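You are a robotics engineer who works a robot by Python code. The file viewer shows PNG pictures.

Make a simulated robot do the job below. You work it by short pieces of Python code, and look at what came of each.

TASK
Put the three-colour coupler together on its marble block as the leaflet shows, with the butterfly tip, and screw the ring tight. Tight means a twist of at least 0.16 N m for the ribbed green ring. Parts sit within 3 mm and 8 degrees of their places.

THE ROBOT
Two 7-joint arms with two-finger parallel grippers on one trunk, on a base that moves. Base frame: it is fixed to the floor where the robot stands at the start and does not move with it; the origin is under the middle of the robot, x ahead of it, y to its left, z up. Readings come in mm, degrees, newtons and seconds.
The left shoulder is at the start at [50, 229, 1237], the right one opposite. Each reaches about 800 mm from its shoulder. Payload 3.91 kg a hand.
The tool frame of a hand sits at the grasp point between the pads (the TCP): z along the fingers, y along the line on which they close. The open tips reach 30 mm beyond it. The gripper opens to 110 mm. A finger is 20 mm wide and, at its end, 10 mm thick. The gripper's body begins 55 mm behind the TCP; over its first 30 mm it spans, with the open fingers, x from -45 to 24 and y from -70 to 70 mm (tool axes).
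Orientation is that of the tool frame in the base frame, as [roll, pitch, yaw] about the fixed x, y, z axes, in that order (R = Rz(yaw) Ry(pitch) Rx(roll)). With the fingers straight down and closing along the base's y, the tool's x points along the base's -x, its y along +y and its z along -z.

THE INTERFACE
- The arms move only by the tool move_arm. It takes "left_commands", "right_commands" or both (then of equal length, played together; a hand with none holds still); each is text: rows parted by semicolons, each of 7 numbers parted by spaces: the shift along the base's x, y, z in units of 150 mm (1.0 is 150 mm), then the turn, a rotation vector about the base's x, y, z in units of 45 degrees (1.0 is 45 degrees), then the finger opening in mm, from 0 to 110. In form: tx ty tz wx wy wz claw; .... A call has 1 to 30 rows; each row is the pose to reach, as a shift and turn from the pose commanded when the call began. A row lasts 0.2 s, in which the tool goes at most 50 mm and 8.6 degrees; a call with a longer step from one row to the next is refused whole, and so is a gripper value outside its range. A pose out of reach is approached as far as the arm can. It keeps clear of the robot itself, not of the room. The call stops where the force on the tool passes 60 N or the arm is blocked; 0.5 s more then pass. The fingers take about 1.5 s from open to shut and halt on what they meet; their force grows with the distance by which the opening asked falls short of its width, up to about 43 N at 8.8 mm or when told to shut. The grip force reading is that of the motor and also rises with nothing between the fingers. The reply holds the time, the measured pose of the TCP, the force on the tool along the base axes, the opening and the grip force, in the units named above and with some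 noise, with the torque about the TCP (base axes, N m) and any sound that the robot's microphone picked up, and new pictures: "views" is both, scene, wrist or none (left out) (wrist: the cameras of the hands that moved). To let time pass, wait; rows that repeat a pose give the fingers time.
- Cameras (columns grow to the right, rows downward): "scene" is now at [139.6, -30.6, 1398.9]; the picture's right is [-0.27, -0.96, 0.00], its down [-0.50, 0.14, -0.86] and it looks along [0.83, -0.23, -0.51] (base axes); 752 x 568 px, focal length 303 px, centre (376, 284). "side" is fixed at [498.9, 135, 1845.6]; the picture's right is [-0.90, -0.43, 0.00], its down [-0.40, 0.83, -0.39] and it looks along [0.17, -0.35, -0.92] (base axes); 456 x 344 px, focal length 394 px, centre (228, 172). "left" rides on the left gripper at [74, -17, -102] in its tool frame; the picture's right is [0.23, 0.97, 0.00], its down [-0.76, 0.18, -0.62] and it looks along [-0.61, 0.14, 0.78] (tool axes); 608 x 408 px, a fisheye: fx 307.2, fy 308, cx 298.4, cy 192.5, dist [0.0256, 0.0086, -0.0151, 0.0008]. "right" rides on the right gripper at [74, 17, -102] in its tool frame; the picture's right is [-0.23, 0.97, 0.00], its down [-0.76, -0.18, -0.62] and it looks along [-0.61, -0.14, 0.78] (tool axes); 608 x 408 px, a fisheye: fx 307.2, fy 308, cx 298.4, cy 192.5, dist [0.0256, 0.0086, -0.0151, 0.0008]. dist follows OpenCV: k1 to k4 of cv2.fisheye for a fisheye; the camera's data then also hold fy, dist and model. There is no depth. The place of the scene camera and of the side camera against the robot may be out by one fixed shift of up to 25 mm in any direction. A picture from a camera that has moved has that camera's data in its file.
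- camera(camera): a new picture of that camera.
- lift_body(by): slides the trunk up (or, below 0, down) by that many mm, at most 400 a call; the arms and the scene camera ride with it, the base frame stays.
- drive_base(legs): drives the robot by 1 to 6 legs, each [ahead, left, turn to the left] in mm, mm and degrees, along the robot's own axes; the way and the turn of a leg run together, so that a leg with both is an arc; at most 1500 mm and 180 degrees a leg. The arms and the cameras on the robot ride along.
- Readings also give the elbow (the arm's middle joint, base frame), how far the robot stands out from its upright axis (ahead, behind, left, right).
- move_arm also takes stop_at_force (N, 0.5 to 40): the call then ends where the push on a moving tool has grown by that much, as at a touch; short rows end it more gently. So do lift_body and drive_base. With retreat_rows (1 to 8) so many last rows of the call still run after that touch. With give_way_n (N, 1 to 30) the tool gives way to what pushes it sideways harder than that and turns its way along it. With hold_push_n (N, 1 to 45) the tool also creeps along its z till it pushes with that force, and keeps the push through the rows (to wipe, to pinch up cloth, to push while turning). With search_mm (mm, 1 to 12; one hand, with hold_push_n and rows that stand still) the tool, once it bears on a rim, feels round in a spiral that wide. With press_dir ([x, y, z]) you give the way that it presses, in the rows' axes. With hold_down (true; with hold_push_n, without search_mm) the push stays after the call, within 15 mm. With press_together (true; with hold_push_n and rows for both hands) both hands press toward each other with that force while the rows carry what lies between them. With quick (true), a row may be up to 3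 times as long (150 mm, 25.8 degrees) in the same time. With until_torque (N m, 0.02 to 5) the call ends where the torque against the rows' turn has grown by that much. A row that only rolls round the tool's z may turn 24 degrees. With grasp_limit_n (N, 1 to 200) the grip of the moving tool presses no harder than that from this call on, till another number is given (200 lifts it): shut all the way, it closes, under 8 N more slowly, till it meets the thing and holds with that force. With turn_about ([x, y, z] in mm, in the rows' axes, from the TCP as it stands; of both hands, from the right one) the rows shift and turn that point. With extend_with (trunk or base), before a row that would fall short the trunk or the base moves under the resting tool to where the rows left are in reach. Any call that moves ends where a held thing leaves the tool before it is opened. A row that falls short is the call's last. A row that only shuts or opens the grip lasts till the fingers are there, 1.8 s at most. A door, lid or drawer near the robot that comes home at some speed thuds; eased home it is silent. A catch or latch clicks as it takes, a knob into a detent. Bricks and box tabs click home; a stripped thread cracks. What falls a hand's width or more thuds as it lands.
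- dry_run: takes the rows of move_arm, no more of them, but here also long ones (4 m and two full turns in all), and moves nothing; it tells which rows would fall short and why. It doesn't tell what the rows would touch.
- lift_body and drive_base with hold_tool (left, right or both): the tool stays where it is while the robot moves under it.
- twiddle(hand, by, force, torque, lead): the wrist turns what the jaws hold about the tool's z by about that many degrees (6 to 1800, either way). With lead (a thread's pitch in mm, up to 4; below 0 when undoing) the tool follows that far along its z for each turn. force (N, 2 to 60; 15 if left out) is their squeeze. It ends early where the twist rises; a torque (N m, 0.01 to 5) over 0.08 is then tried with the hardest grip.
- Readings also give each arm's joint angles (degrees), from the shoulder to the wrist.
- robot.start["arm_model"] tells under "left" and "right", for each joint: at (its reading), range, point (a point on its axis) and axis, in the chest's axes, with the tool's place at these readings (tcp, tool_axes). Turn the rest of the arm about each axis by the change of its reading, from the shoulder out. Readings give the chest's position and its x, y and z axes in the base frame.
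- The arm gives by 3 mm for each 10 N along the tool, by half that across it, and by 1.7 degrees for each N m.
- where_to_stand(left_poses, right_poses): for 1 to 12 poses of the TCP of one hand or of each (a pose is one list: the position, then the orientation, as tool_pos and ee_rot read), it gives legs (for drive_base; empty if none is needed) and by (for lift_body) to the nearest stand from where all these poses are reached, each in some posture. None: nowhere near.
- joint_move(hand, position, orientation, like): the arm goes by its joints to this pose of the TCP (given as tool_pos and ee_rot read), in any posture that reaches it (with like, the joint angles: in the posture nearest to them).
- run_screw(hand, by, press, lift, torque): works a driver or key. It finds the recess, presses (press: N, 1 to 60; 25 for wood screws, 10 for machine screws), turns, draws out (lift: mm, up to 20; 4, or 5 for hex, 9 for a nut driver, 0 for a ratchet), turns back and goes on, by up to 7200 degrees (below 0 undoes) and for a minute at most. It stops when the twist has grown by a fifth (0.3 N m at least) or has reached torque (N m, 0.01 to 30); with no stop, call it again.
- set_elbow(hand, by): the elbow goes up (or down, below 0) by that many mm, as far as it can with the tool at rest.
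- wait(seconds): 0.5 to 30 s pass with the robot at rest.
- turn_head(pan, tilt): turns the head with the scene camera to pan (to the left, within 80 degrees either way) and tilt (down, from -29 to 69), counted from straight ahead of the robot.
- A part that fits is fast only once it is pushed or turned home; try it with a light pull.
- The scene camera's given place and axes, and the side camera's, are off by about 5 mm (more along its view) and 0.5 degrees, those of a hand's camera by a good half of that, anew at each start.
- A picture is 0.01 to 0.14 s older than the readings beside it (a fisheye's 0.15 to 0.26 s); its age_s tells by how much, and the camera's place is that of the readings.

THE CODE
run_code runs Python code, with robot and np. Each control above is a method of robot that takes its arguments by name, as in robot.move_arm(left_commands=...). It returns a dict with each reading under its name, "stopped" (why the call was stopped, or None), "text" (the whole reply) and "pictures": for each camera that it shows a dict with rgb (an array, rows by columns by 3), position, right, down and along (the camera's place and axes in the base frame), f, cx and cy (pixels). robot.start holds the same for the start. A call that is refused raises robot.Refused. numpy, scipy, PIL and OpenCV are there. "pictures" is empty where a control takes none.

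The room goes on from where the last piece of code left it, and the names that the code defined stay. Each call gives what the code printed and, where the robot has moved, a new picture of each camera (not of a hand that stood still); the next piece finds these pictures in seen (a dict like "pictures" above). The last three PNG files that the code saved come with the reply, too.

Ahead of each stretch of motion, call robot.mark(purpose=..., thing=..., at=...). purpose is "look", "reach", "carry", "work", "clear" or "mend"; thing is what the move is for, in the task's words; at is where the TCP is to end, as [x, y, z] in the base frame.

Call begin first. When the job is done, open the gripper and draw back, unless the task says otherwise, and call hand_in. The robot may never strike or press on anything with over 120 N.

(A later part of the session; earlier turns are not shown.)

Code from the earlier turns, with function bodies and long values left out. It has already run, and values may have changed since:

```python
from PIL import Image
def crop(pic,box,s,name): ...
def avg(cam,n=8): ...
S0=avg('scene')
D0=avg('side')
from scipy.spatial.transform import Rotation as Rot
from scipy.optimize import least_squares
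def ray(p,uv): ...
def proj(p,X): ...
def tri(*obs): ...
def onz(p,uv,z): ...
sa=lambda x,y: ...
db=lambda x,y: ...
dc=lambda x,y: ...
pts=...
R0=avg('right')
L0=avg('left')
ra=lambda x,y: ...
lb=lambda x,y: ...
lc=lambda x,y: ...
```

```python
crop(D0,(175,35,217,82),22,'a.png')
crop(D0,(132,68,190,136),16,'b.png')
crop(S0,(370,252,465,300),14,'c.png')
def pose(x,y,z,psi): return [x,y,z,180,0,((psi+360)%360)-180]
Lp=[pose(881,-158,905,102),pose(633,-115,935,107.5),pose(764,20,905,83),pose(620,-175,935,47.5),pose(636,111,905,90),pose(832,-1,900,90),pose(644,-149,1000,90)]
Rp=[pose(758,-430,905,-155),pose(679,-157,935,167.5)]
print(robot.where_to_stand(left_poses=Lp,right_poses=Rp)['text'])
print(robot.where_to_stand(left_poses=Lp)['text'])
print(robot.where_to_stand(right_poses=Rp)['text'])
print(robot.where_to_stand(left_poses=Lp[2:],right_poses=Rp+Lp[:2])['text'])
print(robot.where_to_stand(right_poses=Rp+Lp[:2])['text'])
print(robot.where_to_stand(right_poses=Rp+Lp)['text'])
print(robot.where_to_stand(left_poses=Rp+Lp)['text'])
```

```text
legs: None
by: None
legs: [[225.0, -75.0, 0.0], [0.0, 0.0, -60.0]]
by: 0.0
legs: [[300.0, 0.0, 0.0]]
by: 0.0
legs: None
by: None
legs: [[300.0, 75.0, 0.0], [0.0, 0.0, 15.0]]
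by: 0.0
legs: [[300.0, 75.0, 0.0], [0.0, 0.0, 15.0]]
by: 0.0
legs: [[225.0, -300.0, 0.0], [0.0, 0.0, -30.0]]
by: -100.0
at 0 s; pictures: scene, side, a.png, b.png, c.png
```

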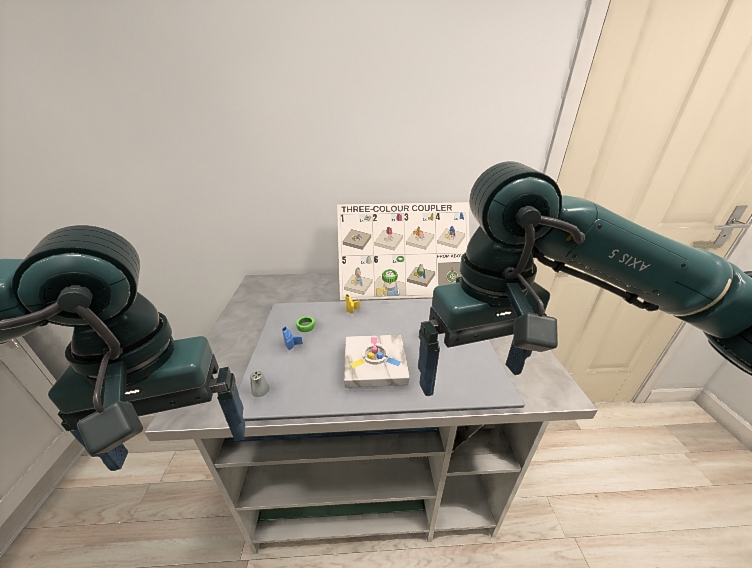

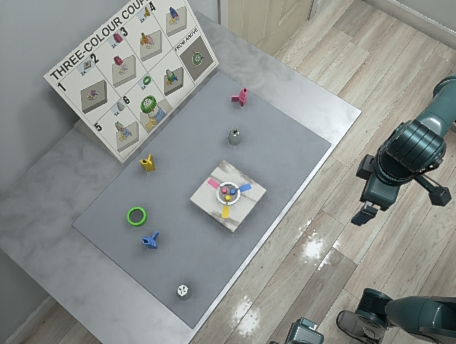

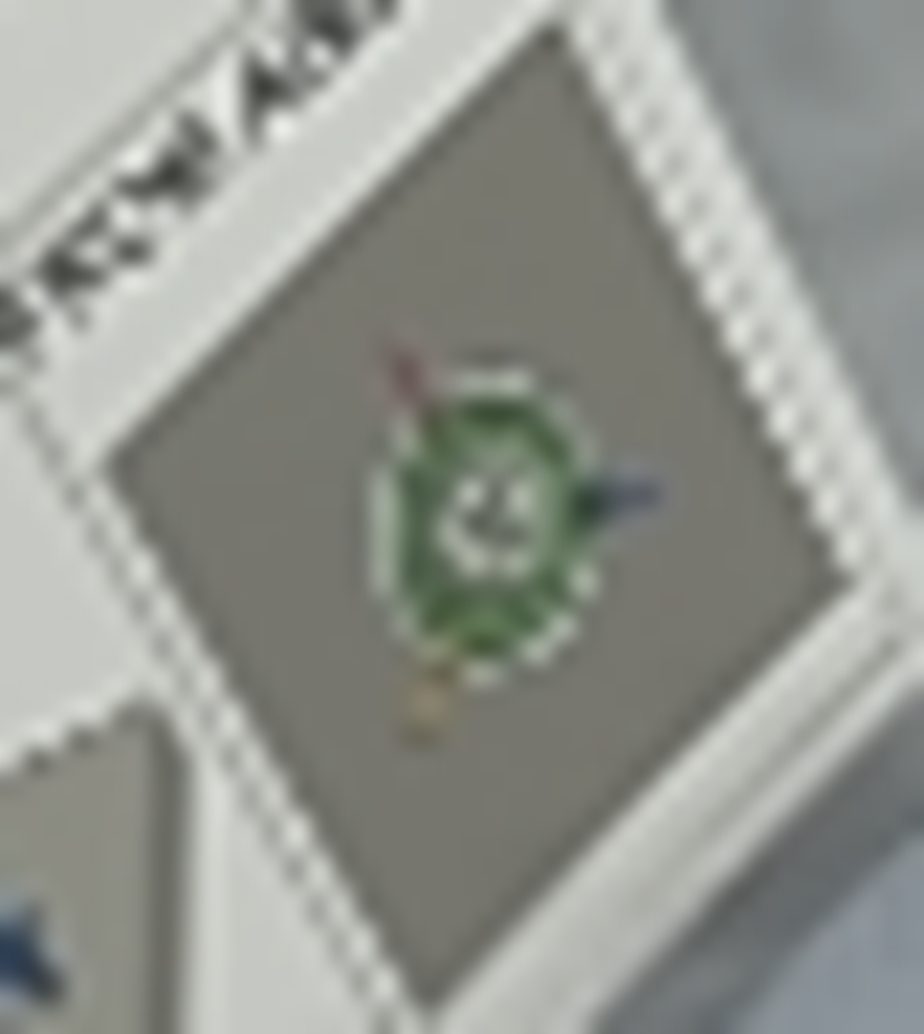

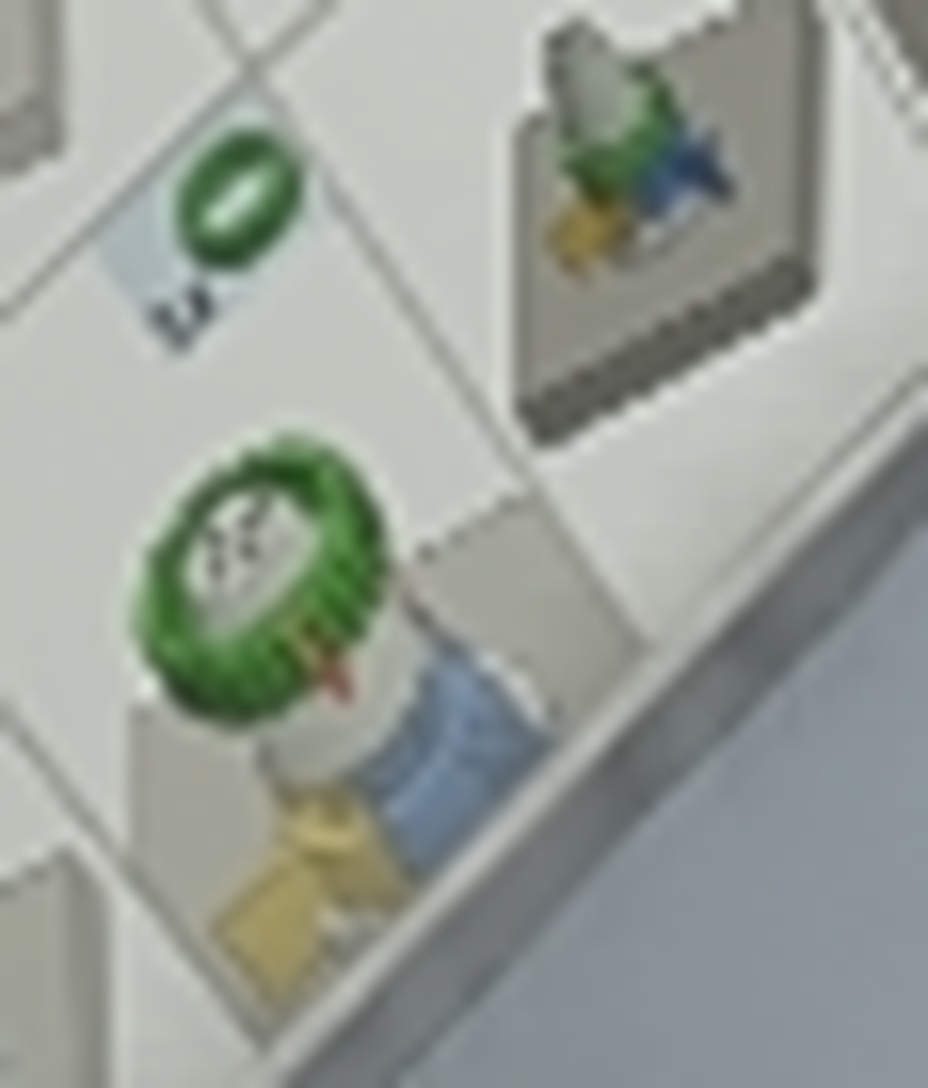

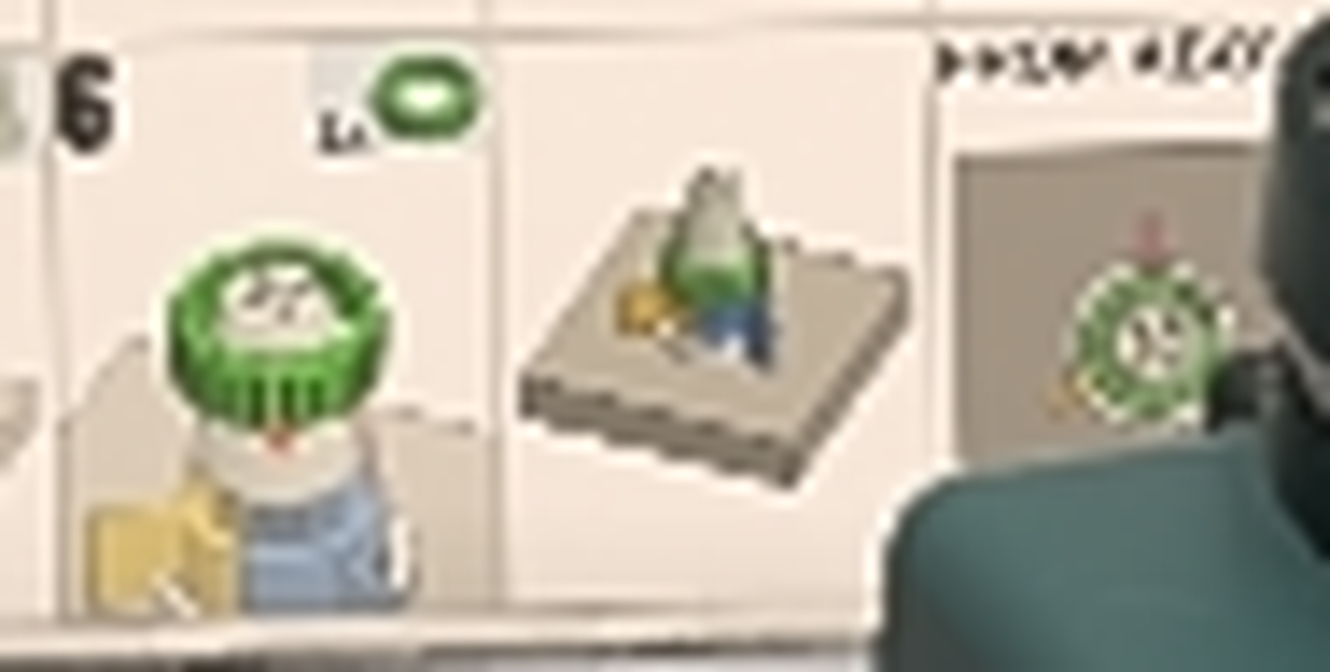

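```python
AM=robot.start['arm_model']
def fk(h,q):
    m=AM[h]; R=np.eye(3); t=np.zeros(3); pts=[]
    for i in range(7):
        p=np.array(m['point'][i]); a=np.array(m['axis'][i]); a=a/np.linalg.norm(a)
        pts.append(R@p+t)
        Ri=Rot.from_rotvec(a*np.radians(q[i]-m['at'][i])).as_matrix()
        t=t+R@(p-Ri@p); R=R@Ri
    return R@np.array(m['tcp'])+t, R@np.array(m['tool_axes']).T, pts
def Rdown(psi,tilt=0): return (Rot.from_euler('z',psi,degrees=True)*Rot.from_euler('xyz',[180,0,180],degrees=True)*Rot.from_euler('y',tilt,degrees=True)).as_matrix()
def ik(h,pos,R,stand,q0=None):
    x,y,hd,cz=stand; Rb=Rot.from_euler('z',hd,degrees=True).as_matrix()
    p=Rb.T@(np.array(pos,float)-[x,y,cz]); Rr=Rb.T@R
    m=AM[h]; q0=np.array(m['at'] if q0 is None else q0,float); rg=np.array(m['range']); rg[6]=[-720,720]
    def f(q):
        t,Rq,_=fk(h,q); d=q-q0; d[6]=0
        return np.r_[t-p,200*Rot.from_matrix(Rq@Rr.T).as_rotvec(),0.01*d]
    r=least_squares(f,q0,bounds=(rg[:,0],rg[:,1]),max_nfev=60)
    q=r.x.copy(); q[6]=(q[6]+180)%360-180
    return q,np.linalg.norm(r.fun[:6])
T={'pinkG':((758,-430,905),25),'pinkP':((679,-157,932),-12.5),'yG':((881,-158,905),-78),'yP':((633,-115,932),107.5),'bG':((764,20,905),-97),'bP':((620,-175,932),-132.5),'tipG':((636,111,905),90),'ringG':((832,-1,900),90),'ctr':((644,-149,970),90)}
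for st in [(300,0,0,1190),(300,75,15,1190),(285,-60,-12.5,1150),(265,-140,-20,1150)]:
    print(st,'u',st[0]*.976-st[1]*.216)
    Rb=Rot.from_euler('z',st[2],degrees=True).as_matrix()
    for k,(p,psi) in T.items():
        s=''
        for h,sg in (('left',1),('right',-1)):
            sh=Rb@[50,229*sg,0]+[st[0],st[1],st[3]]; d=np.linalg.norm(np.array(p)+[0,0,190]-sh)
            s+=f' {h} d={d:.0f} '
            if d<615:
                q,e=ik(h,p,Rdown(psi),st); s+=f'{q.round()} {e:.1f}'
        print('  ',k,s)
```

```text
(300, 0, 0, 1190) u 292.8
   pinkG  left d=781  right d=465 [  60.   68.  -68.   89. -101.   84.  174.] 0.0
   pinkP  left d=512 [  83.  -13.  -96.   74.  -95.   84. -105.] 0.0 right d=344 [  64.   44.  -73.  119. -107.   97.  -97.] 0.0
   yG  left d=664  right d=544 [  72.   22.  -75.   62. -108.   89.  -64.] 0.0
   yP  left d=451 [ 83.  -5. -96.  93. -97.  85.  26.] 0.0 right d=313 [  64.   39.  -76.  126. -109.   99.  156.] 0.0
   bG  left d=473 [ 81.  16. -96.  86. -98.  81. 154.] 0.0 right d=492 [  70.    8.  -81.   80. -110.   93.  -13.] 0.0
   bP  left d=491 [ 83. -16. -97.  81. -96.  84. 145.] 0.0 right d=284 [  61.   52.  -73.  132. -108.   97.   29.] 0.0
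   tipG  left d=324 [  80.   38.  -99.  124. -105.   82.   -3.] 0.0 right d=454 [  68.   -4.  -87.   91. -112.   95. -176.] 0.0
   ringG  left d=543 [ 81.   5. -95.  62. -95.  81. -32.] 0.0 right d=543 [  72.    5.  -79.   62. -110.   89.  146.] 0.0
   ctr  left d=480 [ 88. -11. -93.  84. -92.  87.   5.] 0.0 right d=306 [  67.   45.  -71.  127. -102.  102.  169.] 0.0
(300, 75, 15, 1190) u 276.6
   pinkG  left d=881  right d=469 [ 63.  96. -84.  87. -86.  70. 160.] 0.0
   pinkP  left d=612 [  74.  -23.  -90.   72. -107.   76. -112.] 81.1 right d=281 [  60.   84.  -74.  133. -102.   82. -103.] 0.0
   yG  left d=760  right d=484 [  63.   57.  -68.   83. -104.   87.  -63.] 0.0
   yP  left d=550 [  73.  -23.  -90.   78. -108.   84.   13.] 44.4 right d=236 [  58.   78.  -74.  142. -106.   86.  151.] 0.0
   bG  left d=564 [ 80. -20. -97.  53. -95.  82. 142.] 0.0 right d=399 [  63.   42.  -74.  106. -109.   93.   -8.] 0.0
   bP  left d=590 [  69.  -23.  -90.   80. -111.   78.  135.] 86.7 right d=227 [  61.   94.  -81.  144. -105.   77.   19.] 0.0
   tipG  left d=411 [  80.    7.  -98.  103. -102.   83.   -7.] 0.0 right d=348 [  63.   27.  -82.  118. -113.   97. -167.] 0.0
   ringG  left d=633  right d=456 [  65.   41.  -72.   91. -109.   91.  152.] 0.0
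   ctr  left d=580 [  81.  -23.  -90.   78. -100.   78.   -4.] 70.9 right d=239 [ 65.  87. -72. 142. -96.  87. 160.] 0.0
(285, -60, -12.5, 1150) u 291.11999999999995
   pinkG  left d=695  right d=496 [  71.   41.  -70.   79. -105.   94.  178.] 0.0
   pinkP  left d=429 [ 88.  14. -92.  98. -93.  87. -96.] 0.0 right d=419 [  74.   16.  -77.  101. -104.  101.  -99.] 0.0
   yG  left d=589 [ 85.  -1. -93.  38. -91.  85. 154.] 0.0 right d=615 [  84.  -22.  -79.    8. -104.   85.  -85.] 2.4
   yP  left d=367 [ 87.  21. -93. 114. -94.  88.  33.] 0.0 right d=393 [  73.   12.  -79.  107. -104.  102.  153.] 0.0
   bG  left d=407 [ 85.  44. -93. 104. -95.  84. 156.] 0.0 right d=576 [  78.  -23.  -82.   47. -107.   91.  -27.] 0.0
   bP  left d=405 [ 87.  10. -93. 105. -93.  88. 155.] 0.0 right d=357 [  71.   23.  -76.  116. -103.  103.   29.] 0.0
   tipG  left d=262 [  83.   69.  -96.  137. -101.   83.   -9.] 0.0 right d=540 [  78.  -23.  -90.   74. -102.   87.  174.] 23.3
   ringG  left d=478 [ 85.  35. -93.  85. -94.  84. -28.] 0.0 right d=624 
   ctr  left d=399 [ 91.  15. -90. 106. -89.  90.  13.] 0.0 right d=388 [ 77.  17. -74. 109. -99. 105. 167.] 0.0
(265, -140, -20, 1150) u 288.88
   pinkG  left d=614 [ 84. -23. -90.  20. -94.  85. -92.] 4.3 right d=530 [  76.   18.  -75.   67. -107.   94. -179.] 0.0
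   pinkP  left d=361 [ 87.  40. -92. 115. -94.  87. -97.] 0.0 right d=495 [  77.   -8.  -81.   79. -105.   98. -103.] 0.0
   yG  left d=539 [ 85.  28. -92.  64. -92.  84. 158.] 0.0 right d=684 
   yP  left d=299 [ 87.  47. -93. 129. -95.  88.  29.] 0.0 right d=476 [  76.  -11.  -82.   85. -105.   99.  147.] 0.0
   bG  left d=380 [ 85.  68. -94. 111. -95.  82. 146.] 0.0 right d=662 
   bP  left d=328 [ 87.  34. -93. 123. -94.  88. 156.] 0.0 right d=435 [  75.   -0.  -81.   97. -104.  101.   27.] 0.0
   tipG  left d=257 [  84.   98.  -98.  138. -100.   80.  -30.] 0.0 right d=631 
   ringG  left d=450 [ 84.  58. -93.  93. -93.  82. -35.] 0.0 right d=707 
   ctr  left d=328 [ 91.  41. -89. 123. -89.  91.  12.] 0.0 right d=467 [  80.   -7.  -78.   88. -101.  102.  162.] 0.0
at 0 s; pictures: none, as the robot has not moved
```

```python
def show(r,hs=('left','right')):
    print('t',r['t'],'stopped:',r['stopped'])
    for h in hs:
        if h+'_tool_pos' in r: print(h,r[h+'_tool_pos'],r[h+'_ee_rot'],'F',r[h+'_ft_force'],'T',r[h+'_torque'],'w',r[h+'_grip_width'],r[h+'_grasp_force'],'q',r[h+'_joint angles'])
    known=('t:','left_','right_','stands','chest axes','head pan','trunk','robot x')
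    for l in r['text'].split('\n'):
        if not l.startswith(known) or 'mean' in l: print('  |',l)
robot.mark(purpose='reach',thing='pink coupler part',at=[758,-430,905])
r=robot.drive_base(legs=[[284,-46,-14]]); print(r['text'])
if not r['stopped']:
    r=robot.lift_body(by=-80); show(r)
    r=robot.turn_head(pan=0,tilt=48); print(r['text'])
```

```text
t: 2.3
left_tool_pos: [691.8, -42.0, 1099.7]
left_ee_rot: [179.9, 0.1, 165.7]
left_ft_force: [-0.5, -1.6, 0.2]
left_torque: [0.0, 0.0, -0.01]
left_grip_width: 110.3
left_grasp_force: 0.2
left_joint angles: [95.1, 42.3, -86.2, 116.1, -83.4, 94.8, -105.7]
left_elbow: [666.4, 255.4, 1259.0]
right_tool_pos: [580.5, -366.5, 1132.2]
right_ee_rot: [180.0, 0.0, 165.5]
right_ft_force: [0.6, -0.2, 0.2]
right_torque: [0.02, -0.01, -0.03]
right_grip_width: 109.8
right_grasp_force: 0.0
right_joint angles: [79.0, 50.2, -59.5, 122.6, -84.0, 112.3, -108.3]
right_elbow: [415.0, -587.2, 1207.0]
trunk travel left (down, up): [-457.0, 46.0]
robot x, y, heading: [274.3, -80.9, -14.2]
stands out: [438.0, 295.0, 483.0, 525.0]
chest position: [276.3, -81.0, 1237.6]
chest axes: [[0.9685, -0.2492, -0.0004], [0.2492, 0.9685, 0.0001], [0.0003, -0.0002, 1.0]]
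head pan, tilt: [-15.5, 31.0]
t 3.9 stopped: None
left [691.3, -42.1, 1018.0] [-180.0, 0.2, 165.7] F [-0.4, 0.0, -1.1] T [-0.01, 0.01, 0.01] w 110.3 0.2 q [95.4, 42.3, -86.3, 116.0, -83.2, 94.8, -105.8]
right [580.7, -366.1, 1053.1] [179.9, 0.1, 165.5] F [-0.4, 0.0, -0.5] T [-0.01, 0.01, -0.03] w 109.8 0.0 q [79.3, 50.2, -59.6, 122.5, -83.8, 112.2, -108.3]
  | chest position: [276.2, -80.5, 1157.5]
t: 5.1
left_tool_pos: [692.6, -42.8, 1018.2]
left_ee_rot: [-180.0, 0.1, 165.7]
left_ft_force: [-0.2, 0.1, 0.1]
left_torque: [0.06, -0.03, -0.02]
left_grip_width: 110.3
left_grasp_force: 0.1
left_joint angles: [95.4, 42.3, -86.3, 116.0, -83.2, 94.7, -105.8]
left_elbow: [664.3, 258.1, 1180.1]
right_tool_pos: [580.7, -366.8, 1052.7]
right_ee_rot: [179.9, 0.0, 165.5]
right_ft_force: [0.5, 0.3, -0.8]
right_torque: [-0.01, -0.01, -0.01]
right_grip_width: 109.8
right_grasp_force: 0.2
right_joint angles: [79.2, 50.2, -59.6, 122.5, -83.9, 112.2, -108.3]
right_elbow: [414.1, -588.0, 1126.3]
trunk travel left (down, up): [-377.0, 126.0]
robot x, y, heading: [274.7, -81.1, -14.2]
stands out: [437.0, 295.0, 483.0, 525.0]
chest position: [276.3, -80.6, 1157.5]
chest axes: [[0.9684, -0.2493, 0.0], [0.2493, 0.9684, 0.0], [0.0, 0.0, 1.0]]
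head pan, tilt: [-0.1, 48.1]
at 5 s; pictures: scene, right, left, side
```

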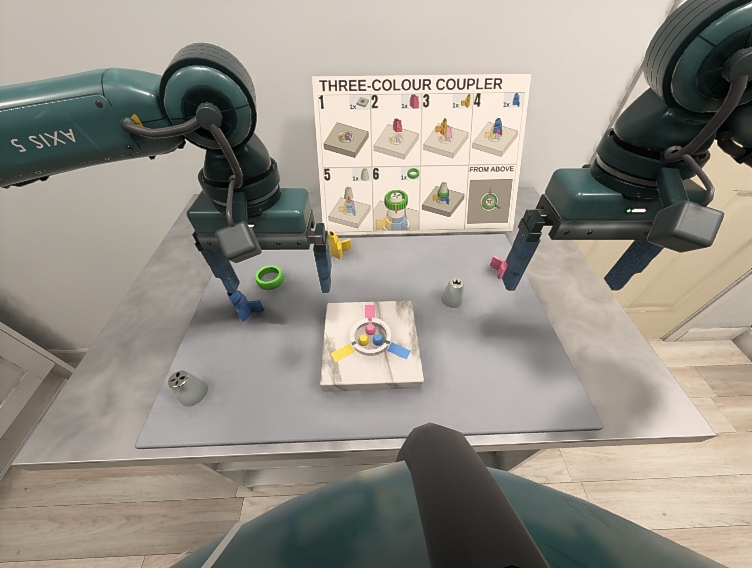

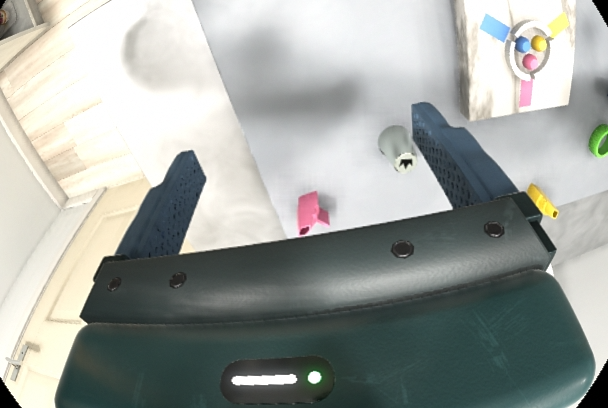

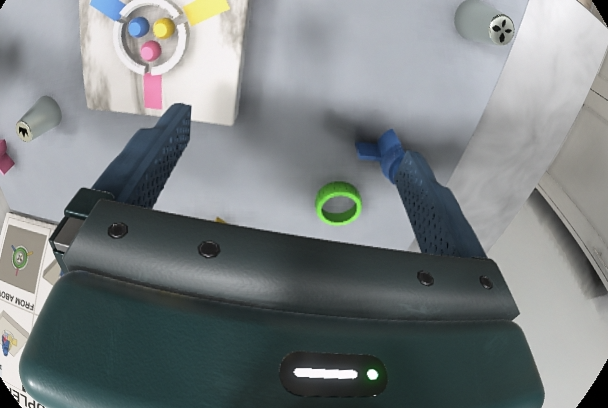

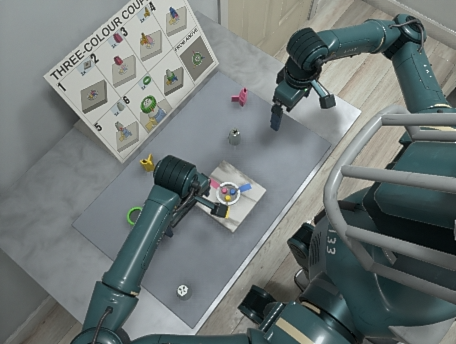

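```python
def avg(cam,n=6):
    rs=[robot.camera(camera=cam) for i in range(n)]
    ps=[x['pictures'][cam] for x in rs]
    p=dict(ps[-1]); p['rgbf']=np.mean([q['rgb'].astype(float) for q in ps],0); p['rgb']=p['rgbf'].round().astype(np.uint8)
    for k in ('position','right','down','along'): p[k]=np.mean([q[k] for q in ps],0)
    p['sd']=np.std([q['position'] for q in ps],0); p['cam']=cam; p['last']={k:v for k,v in rs[-1].items() if k!='pictures'}
    return p
S1=avg('scene'); R1=avg('right'); L1=avg('left')
print(L1['position'],L1['sd'],R1['position'],R1['sd'],S1['position'],L1['last'])
print(seen['left']['position'],seen['right']['position'])
crop(L1,(70,0,260,135),7,'a.png')
crop(R1,(450,0,608,130),8,'b.png')
crop(S1,(310,290,435,400),9,'c.png')
```

```text
[ 615.8  -41.2 1120.6] [0. 0. 0.] [ 513.4 -330.  1155.9] [0. 0. 0.] [ 399.3 -112.9 1286.9] {'stopped': None, 'text': 'taken', 'taken': ''}
[ 615.8  -41.2 1120.6] [ 513.4 -330.  1155.9]
at 5 s; pictures: a.png, b.png, c.png
```

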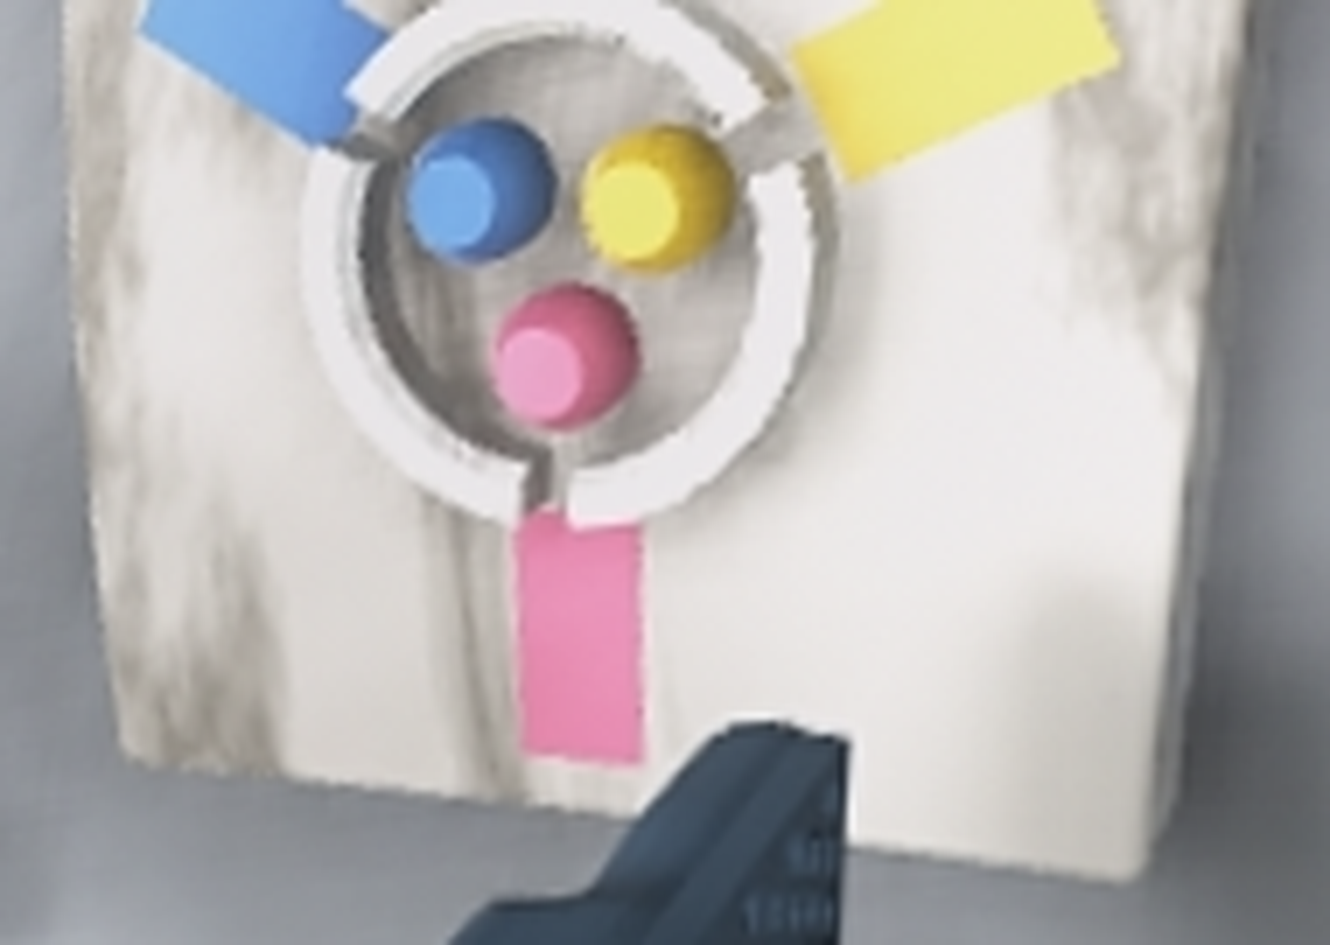

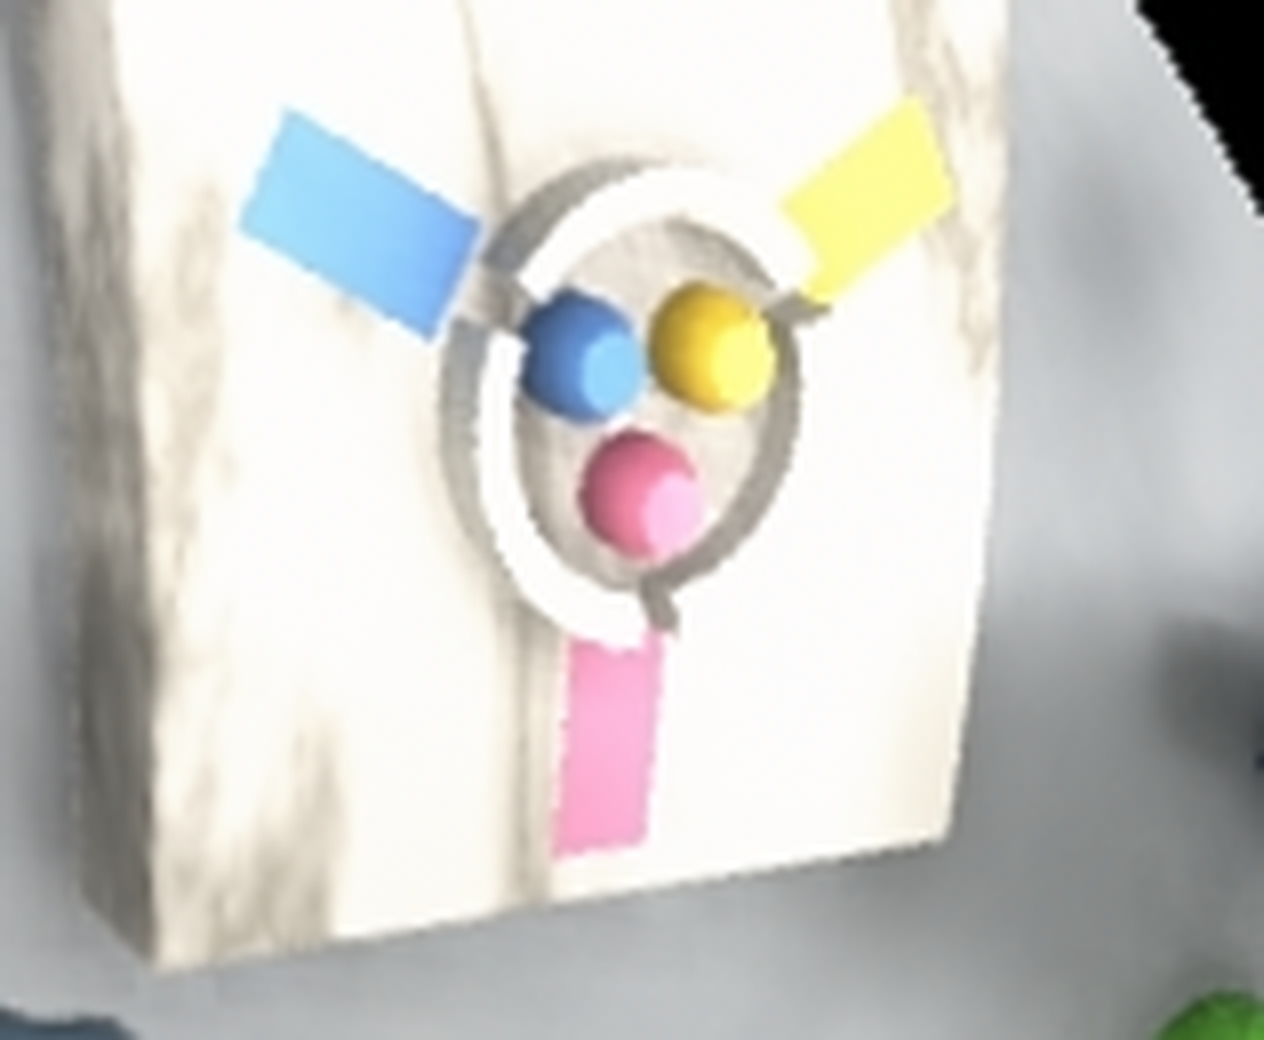

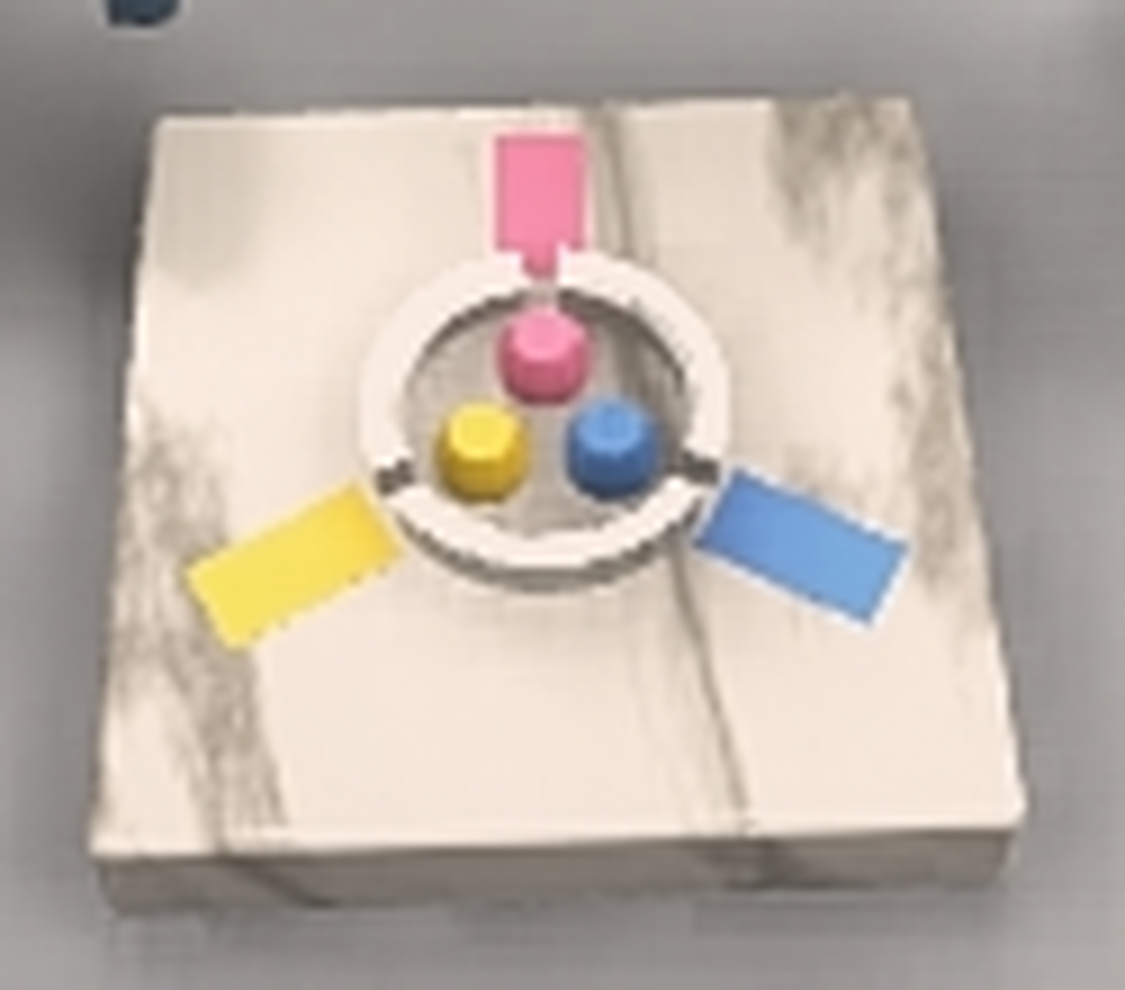

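```python
def multi(items,name,cols=3,size=450):
    n=len(items); rows=(n+cols-1)//cols
    W=Image.new('RGB',(cols*size,rows*size))
    for i,(p,c,h) in enumerate(items):
        im=Image.fromarray(p['rgb']).crop((c[0]-h,c[1]-h,c[0]+h,c[1]+h)).resize((size,size),Image.LANCZOS)
        W.paste(im,((i%cols)*size,(i//cols)*size))
    W.save(name)
multi([(R1,(313,212),25),(S1,(498,267),25),(S1,(340,245),25),(L1,(380,153),25),(S1,(245,305),25),(R1,(543,203),25)],'a.png',3,500)
multi([(L1,(485,25),35),(S1,(187,388),25),(L1,(338,203),25),(S1,(270,277),25),(L1,(22,257),25),(S1,(489,202),25)],'b.png',3,500)
crop(S1,(308,70,536,240),6,'c.png')
```

```text
at 5 s; pictures: a.png, b.png, c.png
```

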